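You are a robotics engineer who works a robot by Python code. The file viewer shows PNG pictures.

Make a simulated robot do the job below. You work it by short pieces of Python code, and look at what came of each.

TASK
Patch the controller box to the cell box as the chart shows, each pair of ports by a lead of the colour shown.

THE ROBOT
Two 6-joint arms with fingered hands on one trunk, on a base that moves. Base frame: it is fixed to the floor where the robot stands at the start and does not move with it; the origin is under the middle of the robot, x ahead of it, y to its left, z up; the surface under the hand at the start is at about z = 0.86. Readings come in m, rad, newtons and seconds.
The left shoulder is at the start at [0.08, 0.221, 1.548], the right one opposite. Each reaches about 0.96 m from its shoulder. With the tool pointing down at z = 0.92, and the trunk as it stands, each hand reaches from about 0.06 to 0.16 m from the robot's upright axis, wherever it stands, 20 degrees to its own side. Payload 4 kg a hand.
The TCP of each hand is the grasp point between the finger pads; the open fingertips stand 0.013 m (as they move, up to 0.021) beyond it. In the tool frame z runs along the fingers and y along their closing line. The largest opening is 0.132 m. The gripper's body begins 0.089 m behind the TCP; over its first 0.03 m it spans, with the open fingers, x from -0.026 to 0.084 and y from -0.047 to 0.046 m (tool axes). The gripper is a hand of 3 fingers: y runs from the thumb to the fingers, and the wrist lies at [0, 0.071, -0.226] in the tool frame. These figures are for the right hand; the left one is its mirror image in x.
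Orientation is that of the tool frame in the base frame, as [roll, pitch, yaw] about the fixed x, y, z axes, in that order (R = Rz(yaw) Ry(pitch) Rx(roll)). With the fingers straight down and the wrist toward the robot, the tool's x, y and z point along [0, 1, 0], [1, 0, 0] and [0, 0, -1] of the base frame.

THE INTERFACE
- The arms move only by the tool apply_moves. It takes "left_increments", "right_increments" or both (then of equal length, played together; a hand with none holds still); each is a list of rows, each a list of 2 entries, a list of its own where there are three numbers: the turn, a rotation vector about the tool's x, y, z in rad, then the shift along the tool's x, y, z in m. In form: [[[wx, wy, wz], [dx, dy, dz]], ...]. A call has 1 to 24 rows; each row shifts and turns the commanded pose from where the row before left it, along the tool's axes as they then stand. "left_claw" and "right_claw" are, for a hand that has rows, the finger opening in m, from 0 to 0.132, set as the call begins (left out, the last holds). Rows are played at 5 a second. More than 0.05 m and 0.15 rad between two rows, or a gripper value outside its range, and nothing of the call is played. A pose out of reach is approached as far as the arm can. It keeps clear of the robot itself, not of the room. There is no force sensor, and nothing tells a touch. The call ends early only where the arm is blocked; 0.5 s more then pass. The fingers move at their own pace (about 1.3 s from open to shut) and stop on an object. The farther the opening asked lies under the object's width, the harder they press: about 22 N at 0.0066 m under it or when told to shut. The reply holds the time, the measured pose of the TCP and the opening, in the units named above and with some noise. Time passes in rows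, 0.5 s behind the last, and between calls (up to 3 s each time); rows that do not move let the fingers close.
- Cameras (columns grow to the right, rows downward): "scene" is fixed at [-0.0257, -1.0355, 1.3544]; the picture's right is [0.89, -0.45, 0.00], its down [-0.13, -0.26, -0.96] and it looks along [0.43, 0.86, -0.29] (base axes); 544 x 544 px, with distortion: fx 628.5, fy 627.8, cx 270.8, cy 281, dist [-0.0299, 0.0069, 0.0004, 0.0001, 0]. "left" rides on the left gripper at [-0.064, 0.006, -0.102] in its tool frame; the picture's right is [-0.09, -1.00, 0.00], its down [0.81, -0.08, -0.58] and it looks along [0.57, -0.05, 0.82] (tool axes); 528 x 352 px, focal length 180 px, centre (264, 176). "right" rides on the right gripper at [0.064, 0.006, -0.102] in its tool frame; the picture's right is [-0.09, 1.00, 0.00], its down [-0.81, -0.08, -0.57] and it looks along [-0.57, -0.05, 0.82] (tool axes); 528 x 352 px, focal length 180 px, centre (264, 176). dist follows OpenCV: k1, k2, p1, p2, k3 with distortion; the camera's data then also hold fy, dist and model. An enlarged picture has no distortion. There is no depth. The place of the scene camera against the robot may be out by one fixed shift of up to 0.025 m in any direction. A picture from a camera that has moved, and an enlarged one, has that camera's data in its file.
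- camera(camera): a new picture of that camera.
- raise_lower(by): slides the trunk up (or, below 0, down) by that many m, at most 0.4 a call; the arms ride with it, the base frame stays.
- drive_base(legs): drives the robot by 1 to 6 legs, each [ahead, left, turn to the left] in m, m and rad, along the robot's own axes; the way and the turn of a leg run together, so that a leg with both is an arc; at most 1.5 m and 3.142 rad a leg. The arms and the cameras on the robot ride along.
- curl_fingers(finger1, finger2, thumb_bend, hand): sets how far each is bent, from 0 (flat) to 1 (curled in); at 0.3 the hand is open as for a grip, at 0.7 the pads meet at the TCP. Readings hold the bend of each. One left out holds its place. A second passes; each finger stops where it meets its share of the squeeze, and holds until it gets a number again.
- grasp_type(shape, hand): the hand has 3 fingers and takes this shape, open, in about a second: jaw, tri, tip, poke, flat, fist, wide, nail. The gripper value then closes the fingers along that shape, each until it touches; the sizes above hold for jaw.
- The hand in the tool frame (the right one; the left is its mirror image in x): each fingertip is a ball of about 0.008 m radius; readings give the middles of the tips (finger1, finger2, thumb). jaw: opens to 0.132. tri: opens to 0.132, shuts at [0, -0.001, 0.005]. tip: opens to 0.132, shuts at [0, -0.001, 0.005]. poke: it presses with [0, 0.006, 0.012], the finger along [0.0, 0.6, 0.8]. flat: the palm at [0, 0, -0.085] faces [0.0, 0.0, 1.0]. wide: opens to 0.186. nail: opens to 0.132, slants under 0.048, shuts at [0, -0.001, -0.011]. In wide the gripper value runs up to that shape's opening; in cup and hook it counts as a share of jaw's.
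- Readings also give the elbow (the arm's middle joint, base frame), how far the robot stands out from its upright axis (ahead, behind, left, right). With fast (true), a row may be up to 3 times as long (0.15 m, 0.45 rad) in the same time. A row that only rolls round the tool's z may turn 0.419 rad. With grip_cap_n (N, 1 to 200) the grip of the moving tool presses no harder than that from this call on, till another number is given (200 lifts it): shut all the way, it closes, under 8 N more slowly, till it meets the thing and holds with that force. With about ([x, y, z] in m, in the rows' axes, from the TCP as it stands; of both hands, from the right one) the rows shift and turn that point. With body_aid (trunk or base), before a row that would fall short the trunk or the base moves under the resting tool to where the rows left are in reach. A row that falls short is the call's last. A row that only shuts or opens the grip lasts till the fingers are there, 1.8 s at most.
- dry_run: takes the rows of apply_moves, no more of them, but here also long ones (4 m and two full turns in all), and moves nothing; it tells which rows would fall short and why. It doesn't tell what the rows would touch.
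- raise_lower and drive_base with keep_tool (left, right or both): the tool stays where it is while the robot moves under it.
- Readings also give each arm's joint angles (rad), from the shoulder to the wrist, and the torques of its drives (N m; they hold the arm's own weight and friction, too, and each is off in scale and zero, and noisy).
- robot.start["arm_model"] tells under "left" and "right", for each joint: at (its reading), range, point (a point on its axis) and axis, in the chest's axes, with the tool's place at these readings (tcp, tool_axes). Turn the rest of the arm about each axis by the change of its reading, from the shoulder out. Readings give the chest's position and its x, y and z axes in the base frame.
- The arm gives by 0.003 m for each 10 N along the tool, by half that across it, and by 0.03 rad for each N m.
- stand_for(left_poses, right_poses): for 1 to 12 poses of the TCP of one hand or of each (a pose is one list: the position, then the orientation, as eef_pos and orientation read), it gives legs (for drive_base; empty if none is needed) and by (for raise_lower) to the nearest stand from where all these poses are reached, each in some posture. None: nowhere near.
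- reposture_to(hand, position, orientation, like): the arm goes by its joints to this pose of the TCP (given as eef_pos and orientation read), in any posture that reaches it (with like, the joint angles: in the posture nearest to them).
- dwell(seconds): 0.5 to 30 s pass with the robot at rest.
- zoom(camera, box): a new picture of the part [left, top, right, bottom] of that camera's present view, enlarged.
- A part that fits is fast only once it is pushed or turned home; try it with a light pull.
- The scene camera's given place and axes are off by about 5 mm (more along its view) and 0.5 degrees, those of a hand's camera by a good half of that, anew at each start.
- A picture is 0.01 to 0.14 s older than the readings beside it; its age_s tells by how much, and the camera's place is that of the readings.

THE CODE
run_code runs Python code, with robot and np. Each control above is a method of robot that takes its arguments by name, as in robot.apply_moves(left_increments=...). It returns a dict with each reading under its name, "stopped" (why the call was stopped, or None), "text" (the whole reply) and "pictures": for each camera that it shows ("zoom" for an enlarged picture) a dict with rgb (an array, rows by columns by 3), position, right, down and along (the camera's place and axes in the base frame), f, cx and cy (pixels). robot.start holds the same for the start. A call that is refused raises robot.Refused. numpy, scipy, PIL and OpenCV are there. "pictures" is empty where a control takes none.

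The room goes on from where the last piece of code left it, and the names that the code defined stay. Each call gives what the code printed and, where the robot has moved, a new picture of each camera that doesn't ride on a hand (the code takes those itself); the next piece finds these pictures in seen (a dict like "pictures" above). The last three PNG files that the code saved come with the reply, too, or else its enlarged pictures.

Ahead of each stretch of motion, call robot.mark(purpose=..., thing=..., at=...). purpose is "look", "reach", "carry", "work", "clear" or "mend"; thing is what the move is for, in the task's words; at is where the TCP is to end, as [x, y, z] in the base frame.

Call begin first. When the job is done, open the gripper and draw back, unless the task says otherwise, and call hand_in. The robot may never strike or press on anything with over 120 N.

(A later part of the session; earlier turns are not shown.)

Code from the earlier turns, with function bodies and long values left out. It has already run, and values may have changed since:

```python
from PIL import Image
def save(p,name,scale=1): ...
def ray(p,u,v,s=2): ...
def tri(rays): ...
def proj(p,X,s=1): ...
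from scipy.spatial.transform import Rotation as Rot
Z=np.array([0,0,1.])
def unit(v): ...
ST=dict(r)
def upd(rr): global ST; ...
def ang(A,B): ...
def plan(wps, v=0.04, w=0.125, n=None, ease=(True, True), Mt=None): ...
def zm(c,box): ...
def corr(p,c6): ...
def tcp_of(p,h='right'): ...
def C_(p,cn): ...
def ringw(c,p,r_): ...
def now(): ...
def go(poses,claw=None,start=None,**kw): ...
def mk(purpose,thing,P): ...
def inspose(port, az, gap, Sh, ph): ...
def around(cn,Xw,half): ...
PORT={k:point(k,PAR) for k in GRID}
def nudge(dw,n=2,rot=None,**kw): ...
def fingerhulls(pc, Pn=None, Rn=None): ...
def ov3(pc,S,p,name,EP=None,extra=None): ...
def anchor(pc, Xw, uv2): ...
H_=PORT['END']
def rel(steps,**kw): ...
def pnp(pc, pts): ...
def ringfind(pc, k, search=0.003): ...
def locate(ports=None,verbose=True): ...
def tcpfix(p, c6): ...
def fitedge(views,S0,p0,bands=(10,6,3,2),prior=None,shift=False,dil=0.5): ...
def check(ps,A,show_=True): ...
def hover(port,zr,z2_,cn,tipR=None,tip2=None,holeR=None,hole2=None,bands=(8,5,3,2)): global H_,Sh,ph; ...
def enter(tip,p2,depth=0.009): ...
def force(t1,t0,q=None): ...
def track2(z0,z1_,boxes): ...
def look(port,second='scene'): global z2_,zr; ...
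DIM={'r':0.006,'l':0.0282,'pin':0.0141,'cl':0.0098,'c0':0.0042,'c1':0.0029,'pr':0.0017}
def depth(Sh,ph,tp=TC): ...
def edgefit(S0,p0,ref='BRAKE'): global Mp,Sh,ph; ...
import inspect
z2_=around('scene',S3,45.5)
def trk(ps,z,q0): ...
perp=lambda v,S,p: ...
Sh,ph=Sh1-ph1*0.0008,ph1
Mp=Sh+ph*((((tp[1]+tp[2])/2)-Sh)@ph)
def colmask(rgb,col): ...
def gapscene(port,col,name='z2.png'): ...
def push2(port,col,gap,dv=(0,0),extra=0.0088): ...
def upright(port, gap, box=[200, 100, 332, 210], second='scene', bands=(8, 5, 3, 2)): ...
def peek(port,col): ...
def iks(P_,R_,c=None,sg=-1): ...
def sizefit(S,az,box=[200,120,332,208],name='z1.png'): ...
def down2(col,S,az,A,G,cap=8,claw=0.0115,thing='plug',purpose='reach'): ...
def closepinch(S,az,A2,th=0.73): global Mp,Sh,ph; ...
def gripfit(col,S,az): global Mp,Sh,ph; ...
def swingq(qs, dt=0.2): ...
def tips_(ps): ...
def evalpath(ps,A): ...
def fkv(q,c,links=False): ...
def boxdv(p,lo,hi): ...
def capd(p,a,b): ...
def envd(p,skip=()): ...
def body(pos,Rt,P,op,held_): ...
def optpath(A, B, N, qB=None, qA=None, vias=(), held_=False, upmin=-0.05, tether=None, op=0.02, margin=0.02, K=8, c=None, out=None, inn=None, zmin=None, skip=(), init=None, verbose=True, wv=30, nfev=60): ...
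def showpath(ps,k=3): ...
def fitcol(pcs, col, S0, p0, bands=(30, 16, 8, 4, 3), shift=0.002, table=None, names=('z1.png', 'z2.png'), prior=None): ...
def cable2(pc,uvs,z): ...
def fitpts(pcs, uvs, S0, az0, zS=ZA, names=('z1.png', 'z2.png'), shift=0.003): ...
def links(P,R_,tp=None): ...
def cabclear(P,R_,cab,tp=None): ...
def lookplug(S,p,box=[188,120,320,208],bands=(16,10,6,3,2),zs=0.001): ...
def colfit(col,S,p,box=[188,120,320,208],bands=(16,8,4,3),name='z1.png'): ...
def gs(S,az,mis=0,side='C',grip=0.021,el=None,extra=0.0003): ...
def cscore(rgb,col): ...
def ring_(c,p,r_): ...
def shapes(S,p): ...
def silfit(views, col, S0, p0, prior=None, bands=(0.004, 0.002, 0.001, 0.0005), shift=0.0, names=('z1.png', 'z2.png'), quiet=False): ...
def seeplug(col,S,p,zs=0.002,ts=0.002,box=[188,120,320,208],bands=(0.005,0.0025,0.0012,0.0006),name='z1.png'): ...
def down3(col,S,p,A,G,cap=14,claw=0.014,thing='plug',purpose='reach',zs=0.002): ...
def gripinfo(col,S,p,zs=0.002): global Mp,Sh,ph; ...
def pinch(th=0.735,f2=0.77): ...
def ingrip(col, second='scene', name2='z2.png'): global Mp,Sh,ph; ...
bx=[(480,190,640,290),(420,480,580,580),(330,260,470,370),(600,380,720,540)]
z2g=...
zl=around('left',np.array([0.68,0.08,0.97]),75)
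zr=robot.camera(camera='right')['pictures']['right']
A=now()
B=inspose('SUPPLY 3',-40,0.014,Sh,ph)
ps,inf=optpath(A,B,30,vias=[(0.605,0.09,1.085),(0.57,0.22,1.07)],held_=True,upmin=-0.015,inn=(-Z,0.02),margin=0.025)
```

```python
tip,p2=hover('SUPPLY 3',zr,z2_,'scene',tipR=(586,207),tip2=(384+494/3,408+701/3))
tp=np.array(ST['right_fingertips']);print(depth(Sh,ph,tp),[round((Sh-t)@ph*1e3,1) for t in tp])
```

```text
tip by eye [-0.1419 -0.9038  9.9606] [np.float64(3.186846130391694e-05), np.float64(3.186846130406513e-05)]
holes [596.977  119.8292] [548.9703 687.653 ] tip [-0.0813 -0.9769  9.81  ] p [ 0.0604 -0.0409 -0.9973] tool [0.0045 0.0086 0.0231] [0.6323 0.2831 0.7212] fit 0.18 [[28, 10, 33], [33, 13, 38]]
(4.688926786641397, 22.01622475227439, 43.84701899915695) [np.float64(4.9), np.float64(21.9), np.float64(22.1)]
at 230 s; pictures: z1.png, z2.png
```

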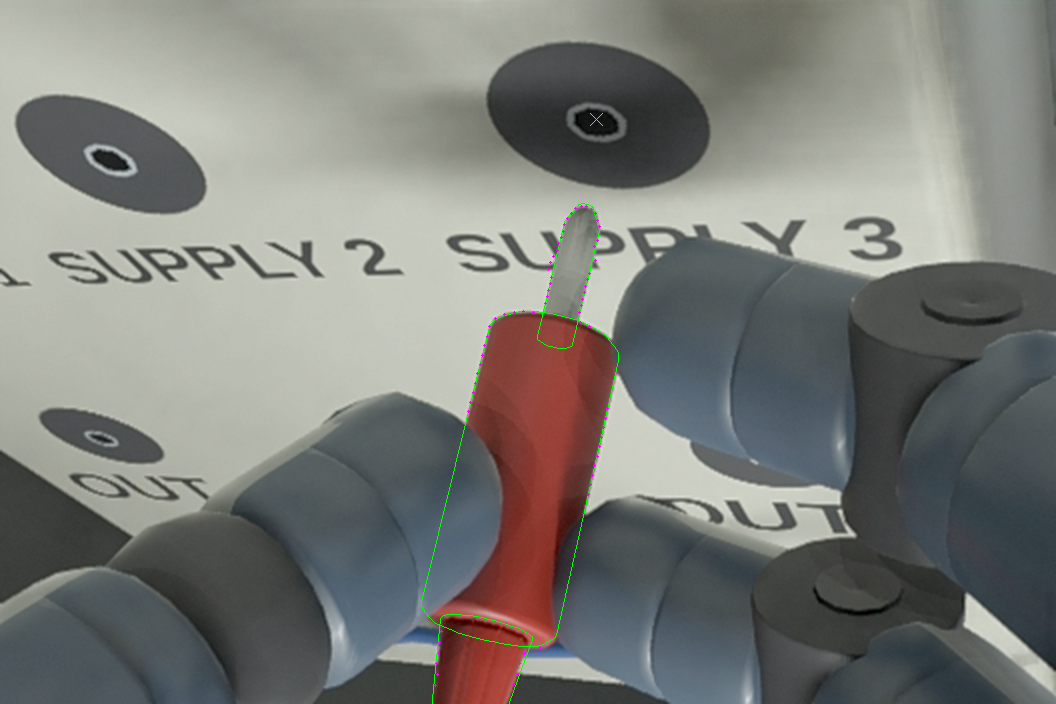

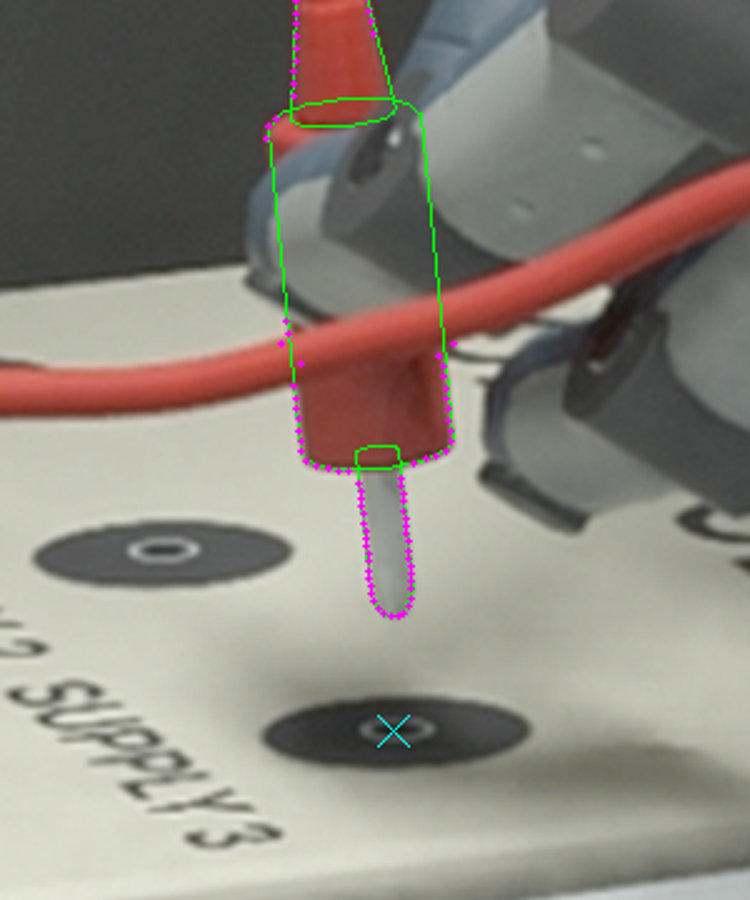

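```python
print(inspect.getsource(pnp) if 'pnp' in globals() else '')
def hover2(port,tipR,tip2,second='scene',holeR=None,hole2=None,bands=(8,5,3,2),tipup=0.0):
    global H_,Sh,ph,Mp,HP
    H_=PORT[port];c6,zw=locate();r0=corr(C_(zr,'right'),c6);Pn,Rn=tcpfix(zr,c6);s0=C_(z2_,second)
    if holeR is None: holeR=ringfind(r0,port,0.004)[0]
    if hole2 is None: hole2=ringfind(s0,port,0.004)[0]
    rc=anchor(r0,H_,holeR);sc=anchor(s0,H_,hole2);Pn=Pn+rc['position']-r0['position'];S0,p0=Pn+Rn@Sh,Rn@ph
    tw,er=tri([ray(rc,*tipR),ray(sc,*tip2)]);print('tip by eye',(tw-H_)*1e3,'%.1f'%(er[0]*1e3))
    M0=S0-0.021*p0;p0=unit(tw-M0);S0=tw-p0*DIM['pin'];prior=lambda S,p:(S+p*DIM['pin']-tw)/0.0002
    S2,p2,EP,e,sh,pp=fitedge([(rc,fingerhulls(rc,Pn,Rn),1),(sc,fingerhulls(sc,Pn,Rn),1)],S0,p0,bands=bands,prior=prior)
    Sh,ph=Rn.T@(S2-Pn),Rn.T@p2;tip=S2+p2*DIM['pin']-H_;tp=np.array(ST['right_fingertips']);Mp=Sh+ph*((((tp[1]+tp[2])/2)-Sh)@ph);HP=(Pn,Rn)
    print('tip',tip*1e3,'p',p2,'fit %.2f'%e,[[len(a) for j,a in ep] for ep in EP],'d,grip,angle',np.round(depth(Sh,ph,tp),1),'finger 1 over shoulder %.1f'%((Sh-tp[0])@ph*1e3-8.4))
    ov3(pp[0],S2,p2,'z1.png',EP[0],extra=H_);ov3(pp[1],S2,p2,'z2.png',EP[1],extra=H_)
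    c=proj(pp[1],S2,2);w=150 if second=='scene' else 110;Image.open('z2.png').crop((int(c[0]-w),int(c[1]-w*1.2),int(c[0]+w),int(c[1]+w*1.2))).resize((750,900),Image.BICUBIC).save('z2.png')
    return tip,p2
tip,p2=hover2('SUPPLY 3',(586,207),(384+494/3,408+701/3))
```

```text
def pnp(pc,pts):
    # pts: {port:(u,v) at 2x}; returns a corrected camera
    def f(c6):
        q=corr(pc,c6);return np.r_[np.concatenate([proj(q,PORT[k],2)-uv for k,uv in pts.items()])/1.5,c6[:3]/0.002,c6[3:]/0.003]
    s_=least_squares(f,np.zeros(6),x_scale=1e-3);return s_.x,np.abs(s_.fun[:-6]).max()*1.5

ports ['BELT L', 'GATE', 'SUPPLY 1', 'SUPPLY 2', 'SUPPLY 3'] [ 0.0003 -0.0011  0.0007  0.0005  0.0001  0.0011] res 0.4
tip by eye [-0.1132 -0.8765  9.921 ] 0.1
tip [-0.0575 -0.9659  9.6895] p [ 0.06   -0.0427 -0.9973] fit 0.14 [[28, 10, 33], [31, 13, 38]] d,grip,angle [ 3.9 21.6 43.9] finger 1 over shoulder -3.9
at 230 s; pictures: z1.png, z2.png
```

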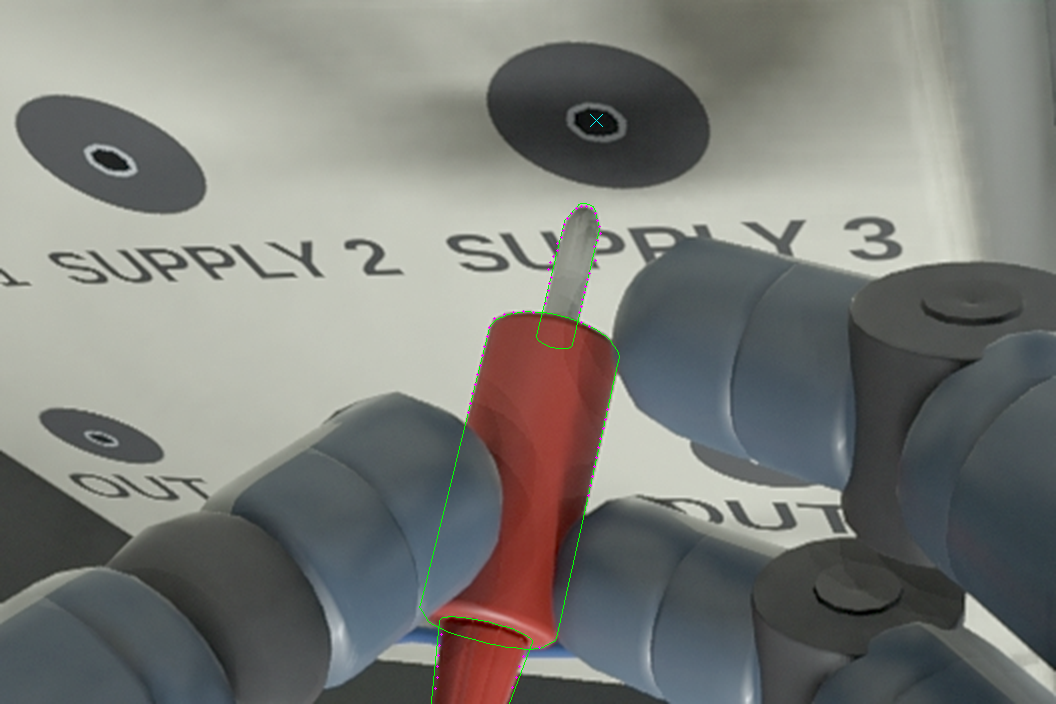

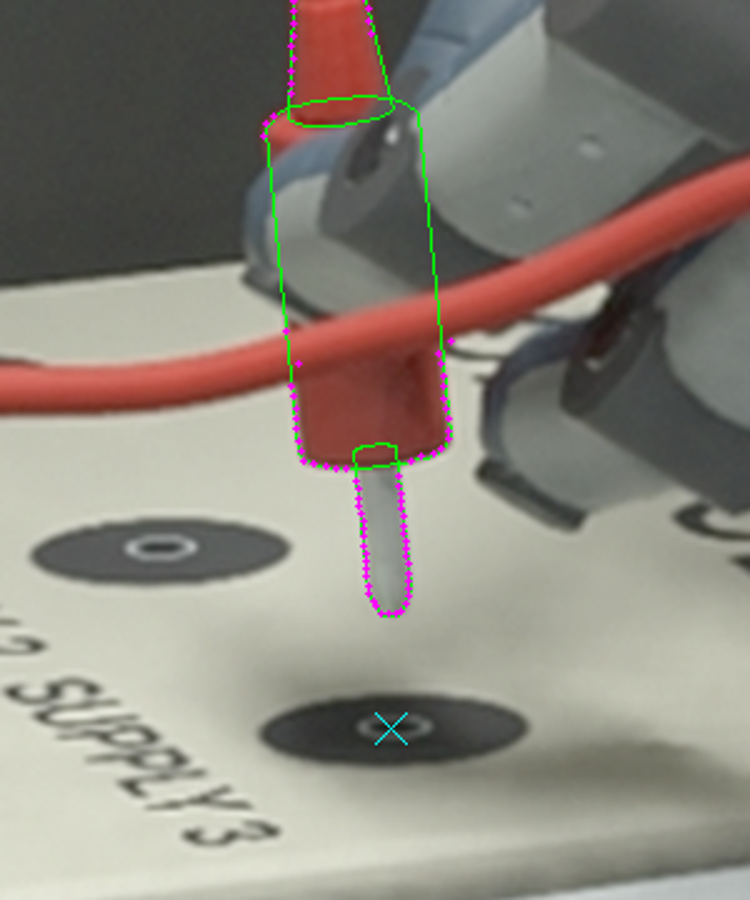

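```python
from PIL import ImageDraw
def ovtips(pc,Pn,Rn,name,ctr=None,half=130,k=4):
    im=Image.fromarray((np.clip(pc['rgb']/255.,0,1)**0.7*255).astype(np.uint8));tp=Pn+np.array(ST['right_fingertips'])@Rn.T
    c=proj(pc,tp.mean(0) if ctr is None else ctr);x0,y0=int(c[0]-half/2),int(c[1]-half/2)
    im=im.crop((x0,y0,x0+half,y0+half)).resize((half*2*k,half*2*k),Image.BICUBIC);d=ImageDraw.Draw(im)
    for t,r_ in zip(tp,(0.0074,0.0074,0.009)):
        uv=(proj(pc,ringw(t,unit(t-pc['position']),r_))-[x0,y0]+0.5)*2*k;d.line([tuple(u) for u in np.vstack([uv,uv[:1]])],fill=(0,255,0),width=1)
    im.save(name)
s0=C_(z2_,'scene');sc=anchor(s0,H_,ringfind(s0,'SUPPLY 3',0.004)[0]);ovtips(sc,*HP,'z2.png',half=110)
r0=C_(zr,'right');ovtips(r0,*tcp_of(zr),'z1.png',half=260,k=2)
```

```text
at 230 s; pictures: z2.png, z1.png
```

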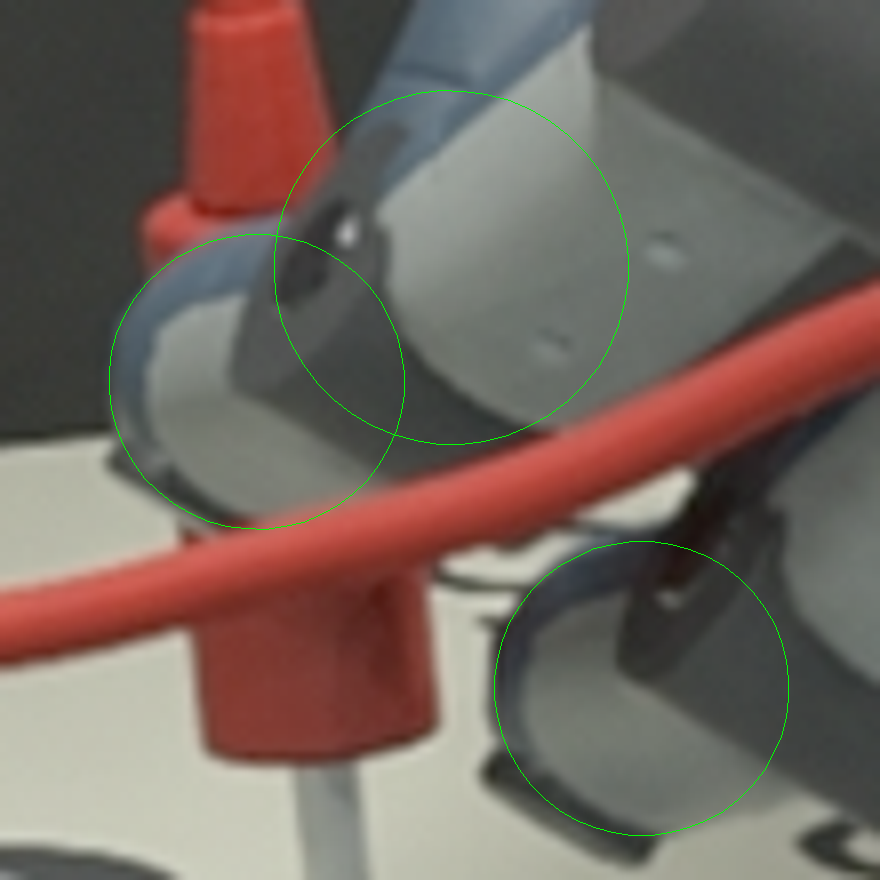

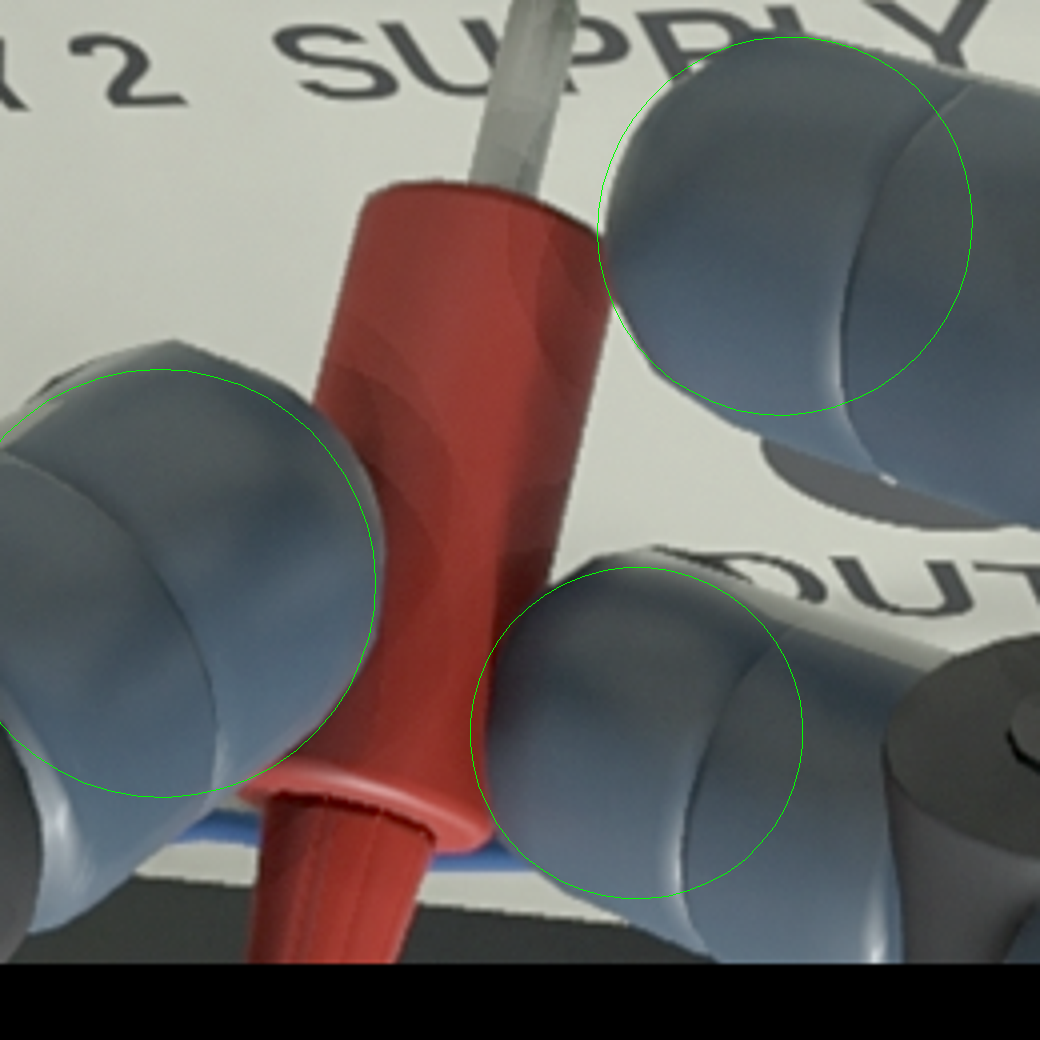

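```python
mk('work','plug into SUPPLY 3',now()[0]+[0,0,-0.018]);enter(tip,p2,depth=0.0085);g=peek('SUPPLY 3','red')
```

```text
t 231.6 err [ 0.5344 -1.6072  2.7277] mm [-0.0006 -0.0002 -0.001 ] w 0.014 cz 1.4505
[[0.012, 0.0204, 0.0051], [-0.0117, 0.0134, 0.005], [-0.0007, -0.0062, 0.0028]] [1.17, 18.24, -1.29, 6.25, 0.44, 0.22, -0.01]
gap by scene [8.1, 7.8, 7.7] ring 0.94
at 232 s; pictures: scene, z1.png, z2.png
```

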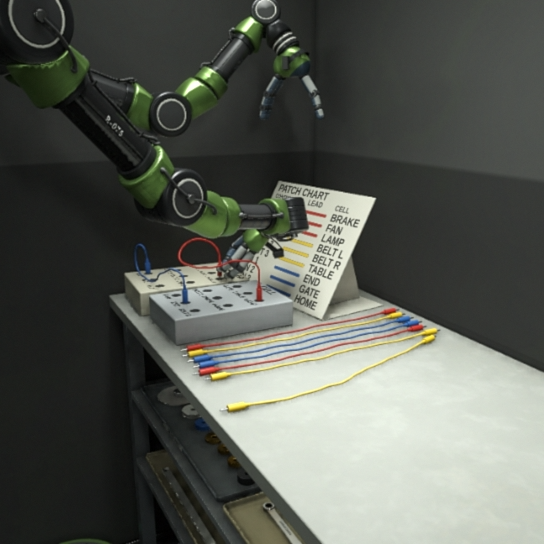

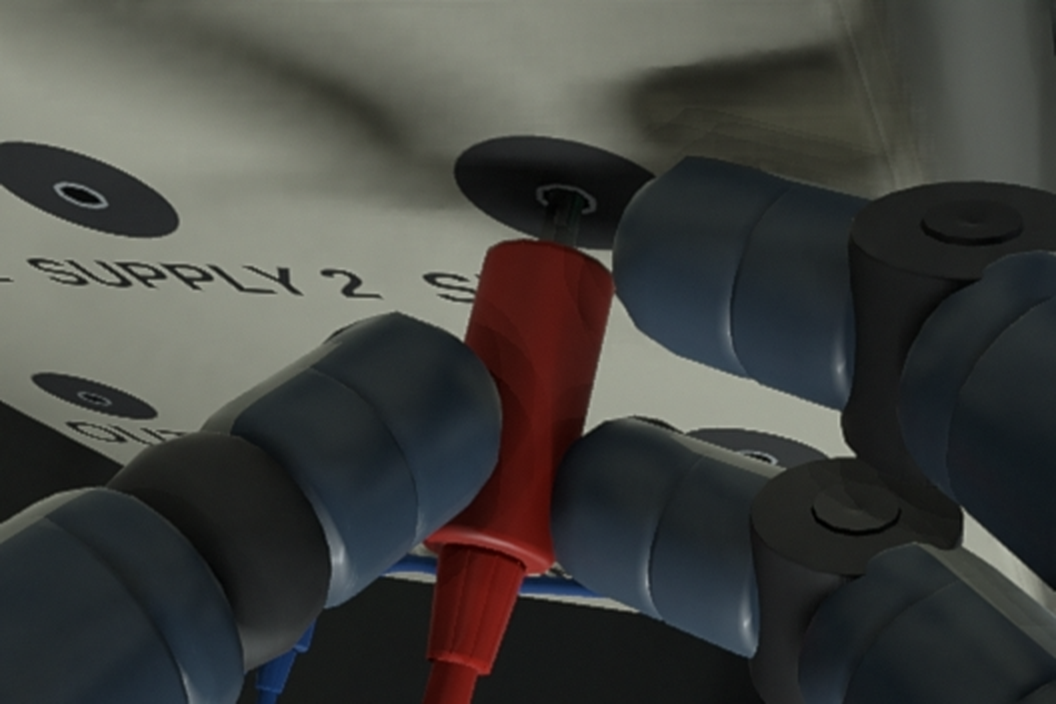

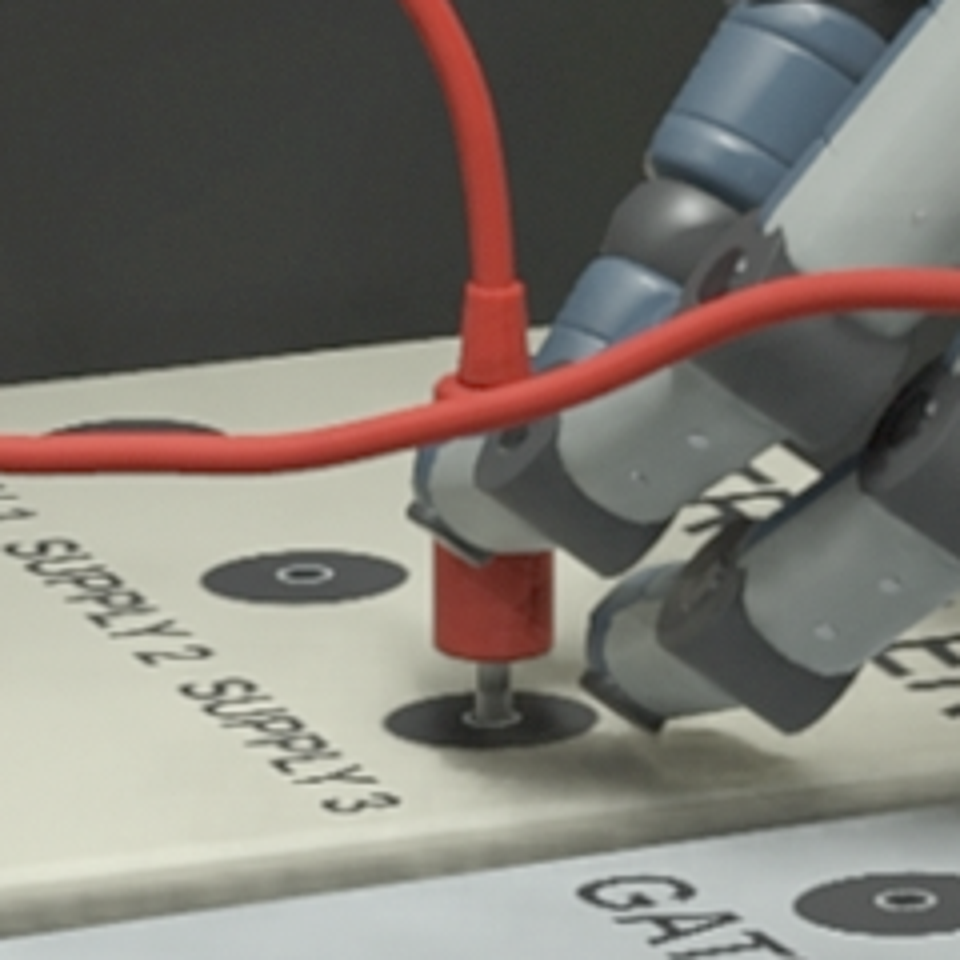

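```python
AS,TS=np.array([-0.0116,0.0098,0.002]),np.array([-0.0005,-0.0073,0.003]);MS=TS+0.54*(AS-TS)
def sleevepose(port,gap,Rn,h=0.0342):
    v=Rn@(AS-TS);ax=unit(np.cross(v,Z));a=np.arcsin(0.0005/np.linalg.norm(v))-np.arcsin(v[2]/np.linalg.norm(v))
    R_=Rot.from_rotvec(ax*a).as_matrix()@Rn;return PORT[port]+[0,0,gap+h]-R_@MS,R_
def handat(port):
    c6,zw=locate(verbose=False);z_=zm('right',[200,100,332,210]);r0=corr(C_(z_,'right'),c6);Pn,Rn=tcpfix(z_,c6);f_=ringfind(r0,port,0.003)
    if f_ and f_[1]>0.55: sh=anchor(r0,PORT[port],f_[0])['position']-r0['position'];Pn=Pn+sh
    else: print('ring not seen')
    return Pn,Rn
def tosleeve(port,gap=0.0053,pre=0.0):
    Pn,Rn=handat(port)
    if pre: rel([[0,0,-pre]]);Pn=Pn-[0,0,pre]
    B=sleevepose(port,gap,Rn);dM=B[0]+B[1]@MS-Pn-Rn@MS;print('shift',dM*1e3,'turn %.1f'%np.degrees(ang(Rn,B[1])))
    mk('work','plug into '+port,B[0]);ps=[(Pn,Rn)]+plan([(Pn,Rn),B],Mt=MS,n=3)
    go(ps,start=(Pn,Rn),claw=0.024,grip_cap_n=200)
def sleeveoff(port,col,second='scene'):
    g=gapscene(port,col,'z3.png') if second=='scene' else 0.0053
    Pn,Rn=handat(port);dv=PORT[port]+[0,0,g+0.0342]-Pn-Rn@MS;u=unit((Rn@(AS-TS))*[1,1,0]);n=np.cross(u,Z)
    print('left over: along pinch %.1f across %.1f up %.1f'%(dv@u*1e3,dv@n*1e3,dv[2]*1e3),ST['right_fingertips'])
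    zs_=around(second,PORT[port]+[0,0,0.03],45.5 if second=='scene' else 44);s0=C_(zs_,second);f_=ringfind(s0,port,0.004)
    ovtips(anchor(s0,PORT[port],f_[0]) if f_ else s0,Pn,Rn,'z2.png',ctr=PORT[port]+[0,0,0.028],half=200 if second=='scene' else 150,k=2);save(zm('right',[200,110,332,198]),'z1.png',2);return g,dv
tosleeve('SUPPLY 3',pre=0.0022);g,dv=sleeveoff('SUPPLY 3','red')
```

```text
t 232.2 None moved [-1.5995  1.4781 -1.1546] asked [ 0.   0.  -2.2] [[0.012, 0.0204, 0.0051], [-0.0117, 0.0134, 0.005], [-0.0007, -0.0062, 0.0028]] [0.62, 0.67, 0.71] [0.73, 16.51, -1.23, 6.11, 0.28, 0.21, -0.05]
shift [-4.9833  2.5495 11.2884] turn 6.7
t 235.3 err [-3.1644 -0.4922  0.5909] mm [-0.0053 -0.0006  0.0005] w 0.0281 cz 1.4505
gap by scene [6.5, 6.3, 6.9] ring 0.78
left over: along pinch -1.3 across -1.1 up 2.9 [[0.012, 0.0305, 0.007], [-0.0118, 0.0203, 0.0054], [-0.0001, -0.0196, 0.0039]]
at 235 s; pictures: scene, z3.png, z2.png, z1.png
```

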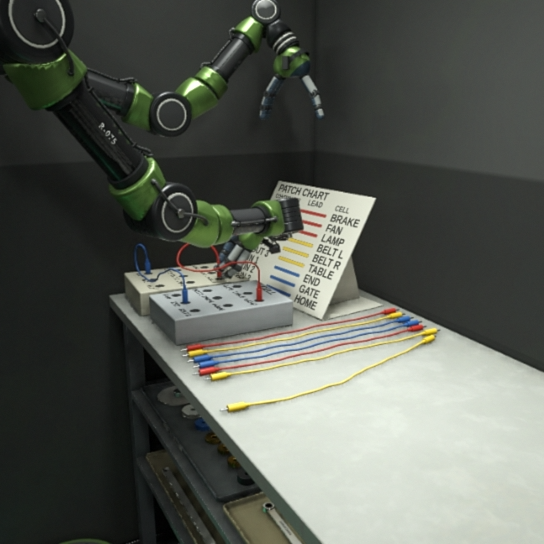

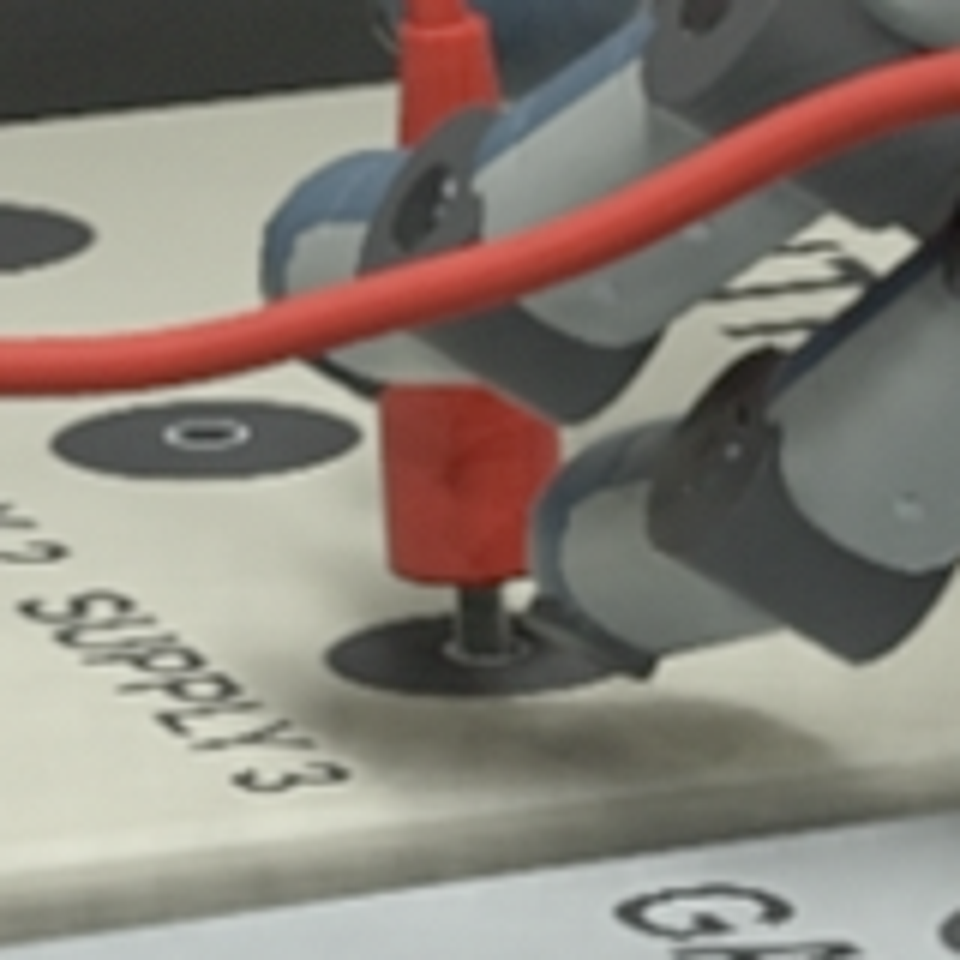

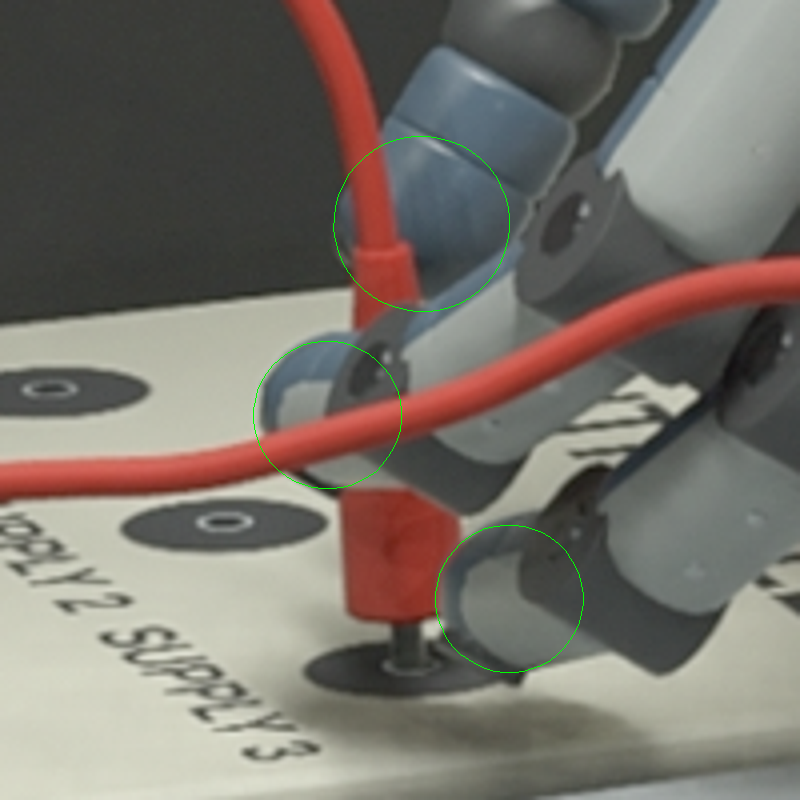

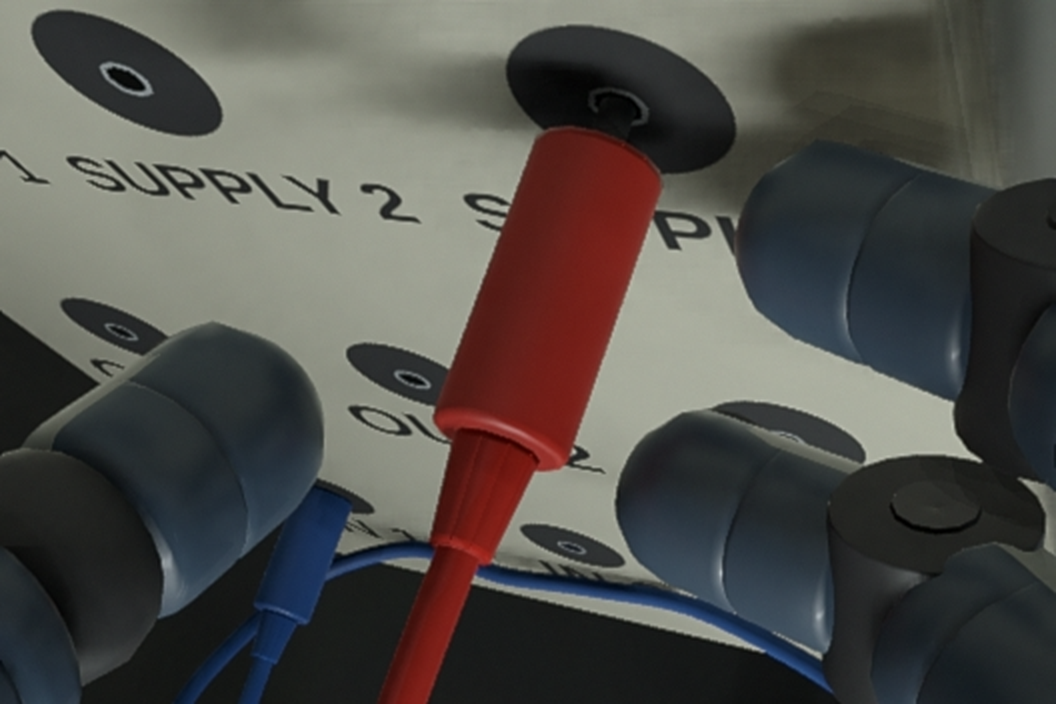

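```python
def seat(port,col,g,dv,h=0.0,second='scene'):
    t0=ST['right_joint torques']
    r=upd(robot.curl_fingers(finger1=0.635,finger2=0.77,thumb_bend=0.74,hand='right'));tp=np.array(r['right_fingertips']);dist=np.linalg.norm(tp[1]-tp[2])*1e3;print(tp.tolist(),'tip distance %.1f'%dist,force(r['right_joint torques'],t0))
    if not 18.0<dist<22.5: print('odd grip');return peek(port,col)
    D=g+h+0.0068;n=4;rel([[dv[0]/n,dv[1]/n,-D/n]]*n);print('force',force(ST['right_joint torques'],t0));return peek(port,col)
nudge([0,0,0.0031],n=1);g2=seat('SUPPLY 3','red',g,dv*0.8)
```

```text
t 235.9 None moved [ 2.0454 -0.3111  2.0338] [[0.0112, 0.0205, 0.0048], [-0.0118, 0.0203, 0.0054], [-0.0001, -0.0196, 0.0039]] [0.63, 0.63, 0.63] [1.59, 18.33, -1.29, 7.67, 0.82, 0.07, 0.22]
[[0.0112, 0.0205, 0.0048], [-0.0124, 0.0094, 0.0011], [0.0005, -0.0031, 0.0019]] tip distance 18.0 [-0.8651 -0.4617 -2.7819]
odd grip
gap by scene [5.9, 5.9, 6.2] ring 0.96
at 238 s; pictures: scene, z1.png, z2.png
```

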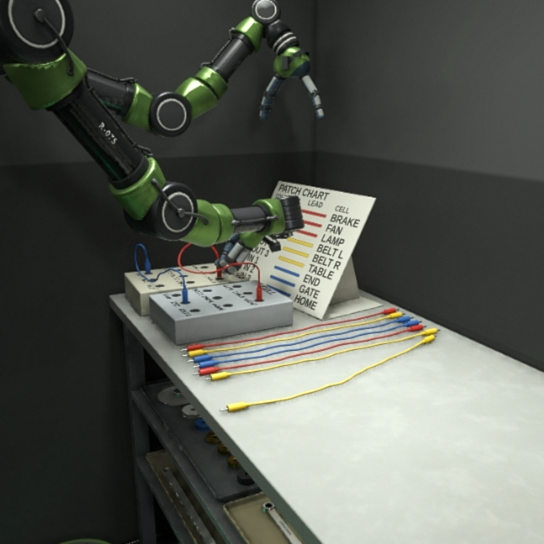

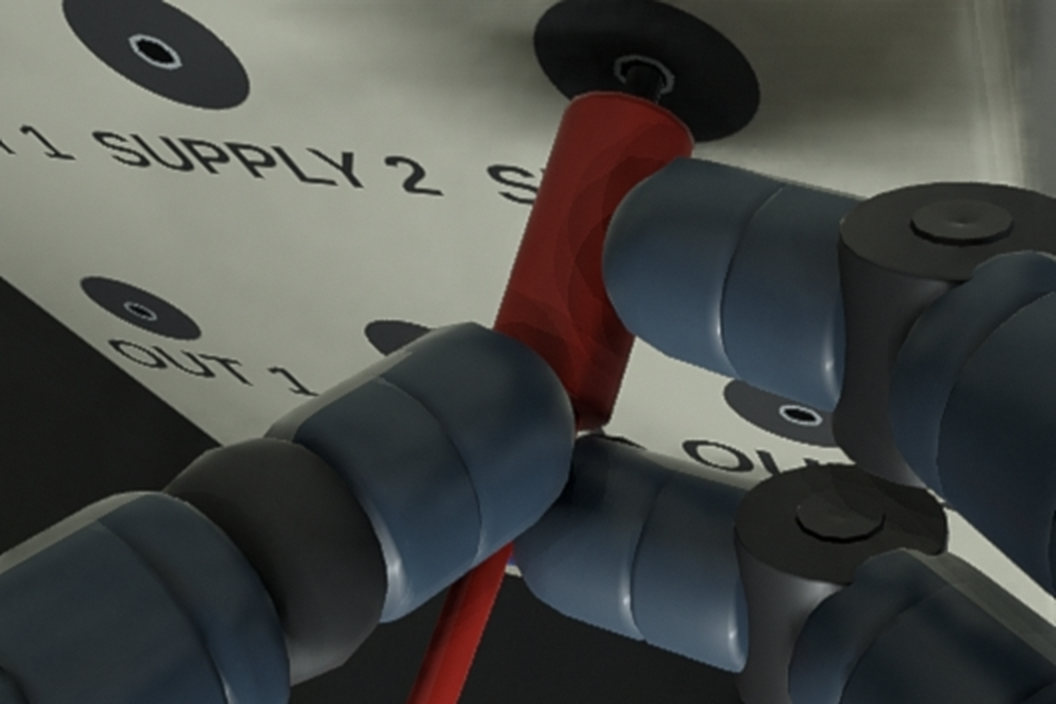

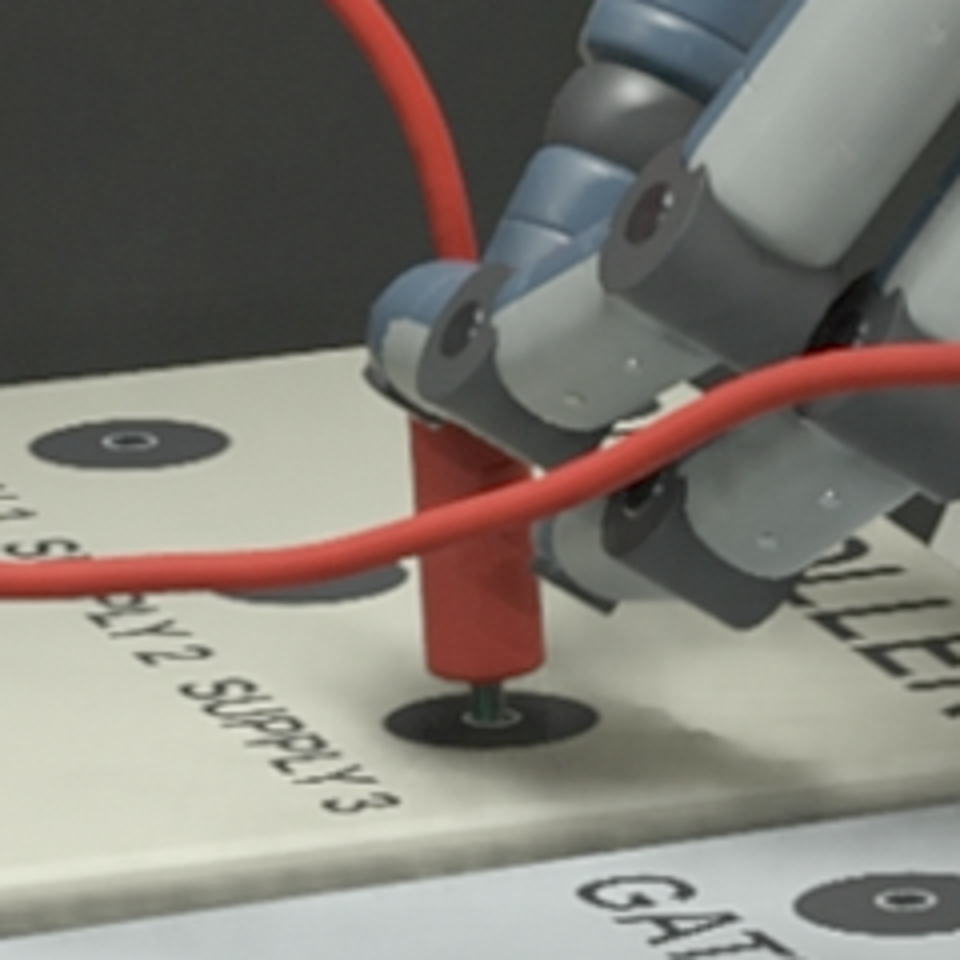

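```python
def standfit(port,col,gap,second='scene',box=[200,100,332,210]):
    H=PORT[port];c6,zw=locate(verbose=False);z_=zm('right',box);r0=corr(C_(z_,'right'),c6);Pn,Rn=tcpfix(z_,c6);f_=ringfind(r0,port,0.003);rc=r0
    if f_ and f_[1]>0.55: rc=anchor(r0,H,f_[0]);Pn=Pn+rc['position']-r0['position']
    V=[(rc,fingerhulls(rc,Pn,Rn))]
    if second:
        s0=C_(around(second,H+[0,0,0.025],45.5 if second=='scene' else 44),second);f_=ringfind(s0,port,0.004);sc=anchor(s0,H,f_[0]) if f_ and f_[1]>0.5 else s0;V.append((sc,fingerhulls(sc,Pn,Rn)))
    S2,p2=silfit(V,col,H+[0,0,gap],-Z,prior=lambda S,p:np.r_[(S+p*(S[2]-H[2]+0.004)-H)[:2]/0.0003,p[:2]*3],bands=(0.003,0.0015,0.0008),quiet=True)
    top=S2-p2*0.034;tp=np.array(ST['right_fingertips']);M=Pn+Rn@(tp[2]+0.54*(tp[1]-tp[2]));u=unit((Rn@(AS-TS))*[1,1,0]);n=np.cross(u,Z)
    print('gap %.1f'%((S2-H)[2]*1e3),'sleeve off axis: along %.1f across %.1f'%((top-H)@u*1e3,(top-H)@n*1e3),'pinch off axis: along %.1f across %.1f'%((M-H)@u*1e3,(M-H)@n*1e3),'over rim %.1f'%((M-S2)[2]*1e3-28.2),'n',np.round(n,2))
    return (S2-H)[2],(top-H)*[1,1,0],M-H,(Pn,Rn)
g,ln,M_,A=standfit('SUPPLY 3','red',0.0057)
```

```text
gap 5.4 sleeve off axis: along 1.8 across 1.1 pinch off axis: along 1.5 across -1.1 over rim 9.0 n [-0.71  0.71  0.  ]
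at 238 s; pictures: z1.png, z2.png
```

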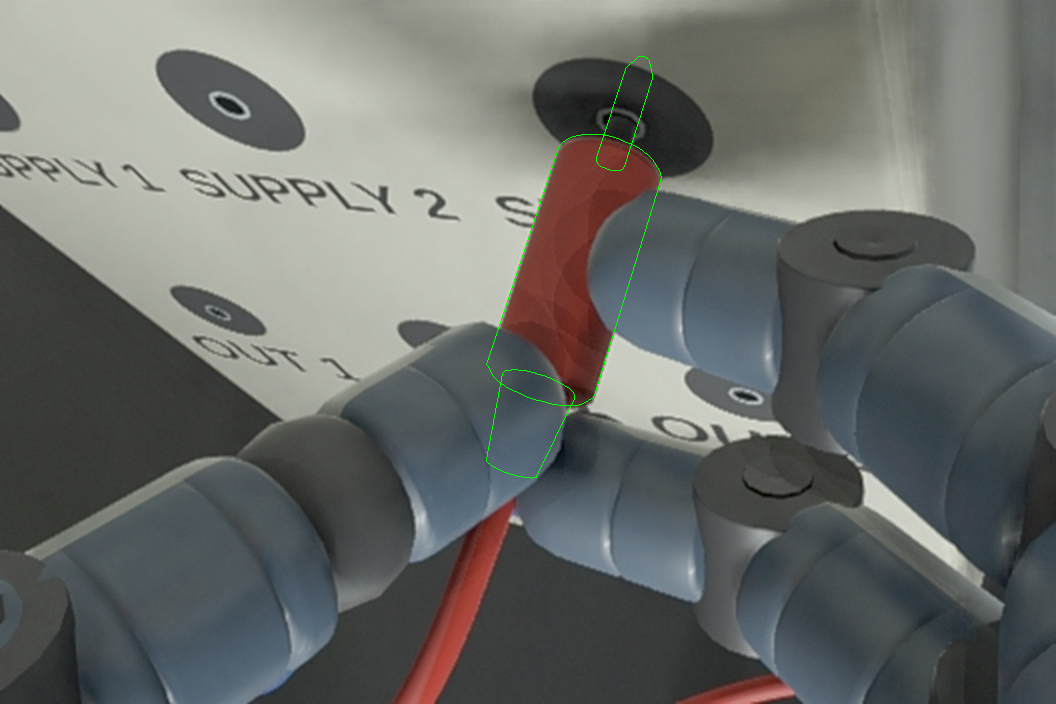

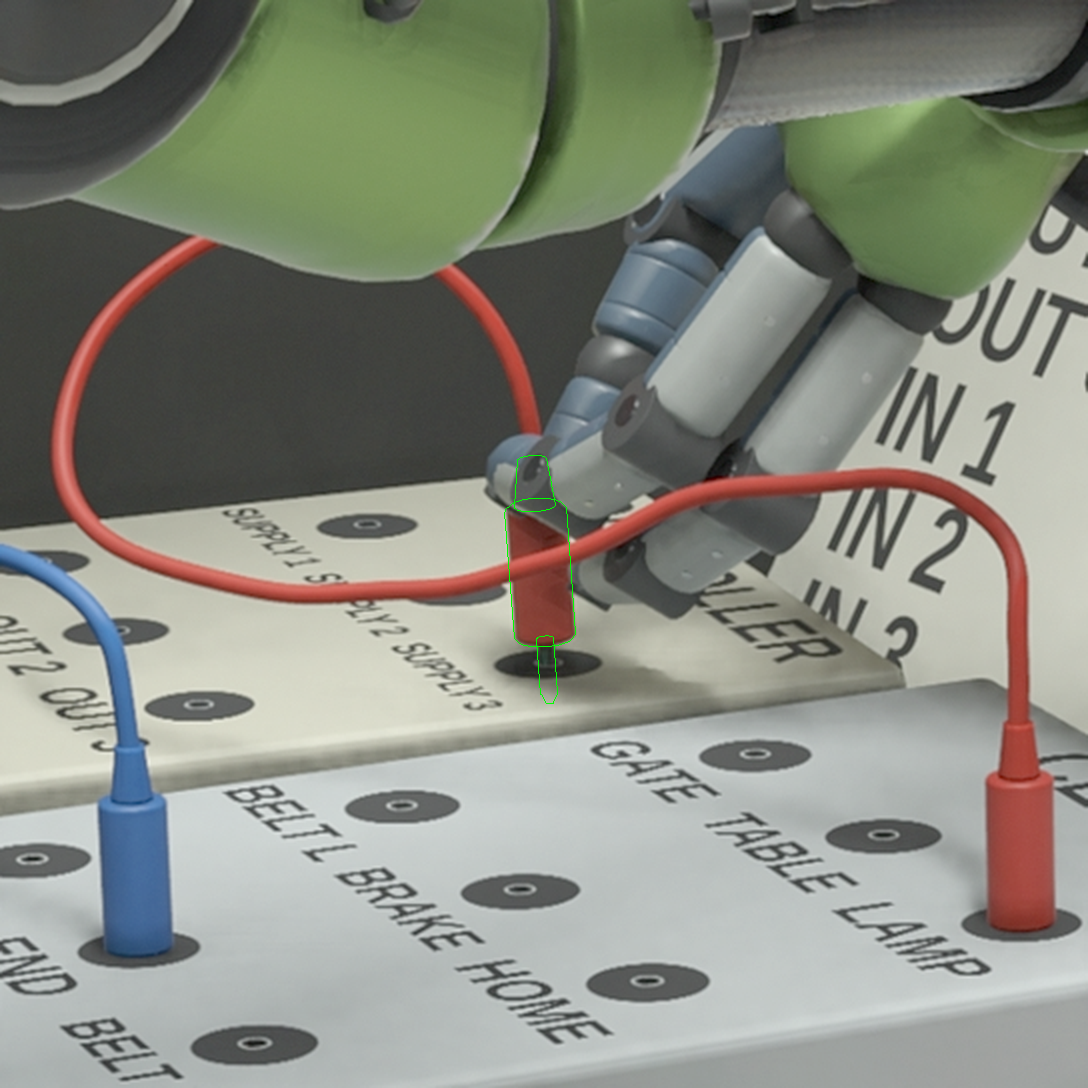

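```python
t0=ST['right_joint torques']
rel([[-ln[0]*0.6,-ln[1]*0.6,-0.002],[-ln[0]*0.3,-ln[1]*0.3,-0.004],[0,0,-0.004],[0,0,-0.004]]);print('force',force(ST['right_joint torques'],t0));g=peek('SUPPLY 3','red')
```

```text
t 239.1 None moved [ 0.1447 -2.1103 -9.0624] asked [  1.8846   0.4241 -14.    ] [[0.0112, 0.0205, 0.0048], [-0.0116, 0.0039, -0.001], [-0.0007, -0.0108, 0.0036]] [0.63, 0.73, 0.69] [1.31, 14.98, -1.21, 4.93, -1.07, 1.85, -0.87]
force [ 6.12    5.4799 -9.5983]
gap by scene [0.3, 0.3, 0.3] ring 0.74
at 239 s; pictures: scene, z1.png, z2.png
```

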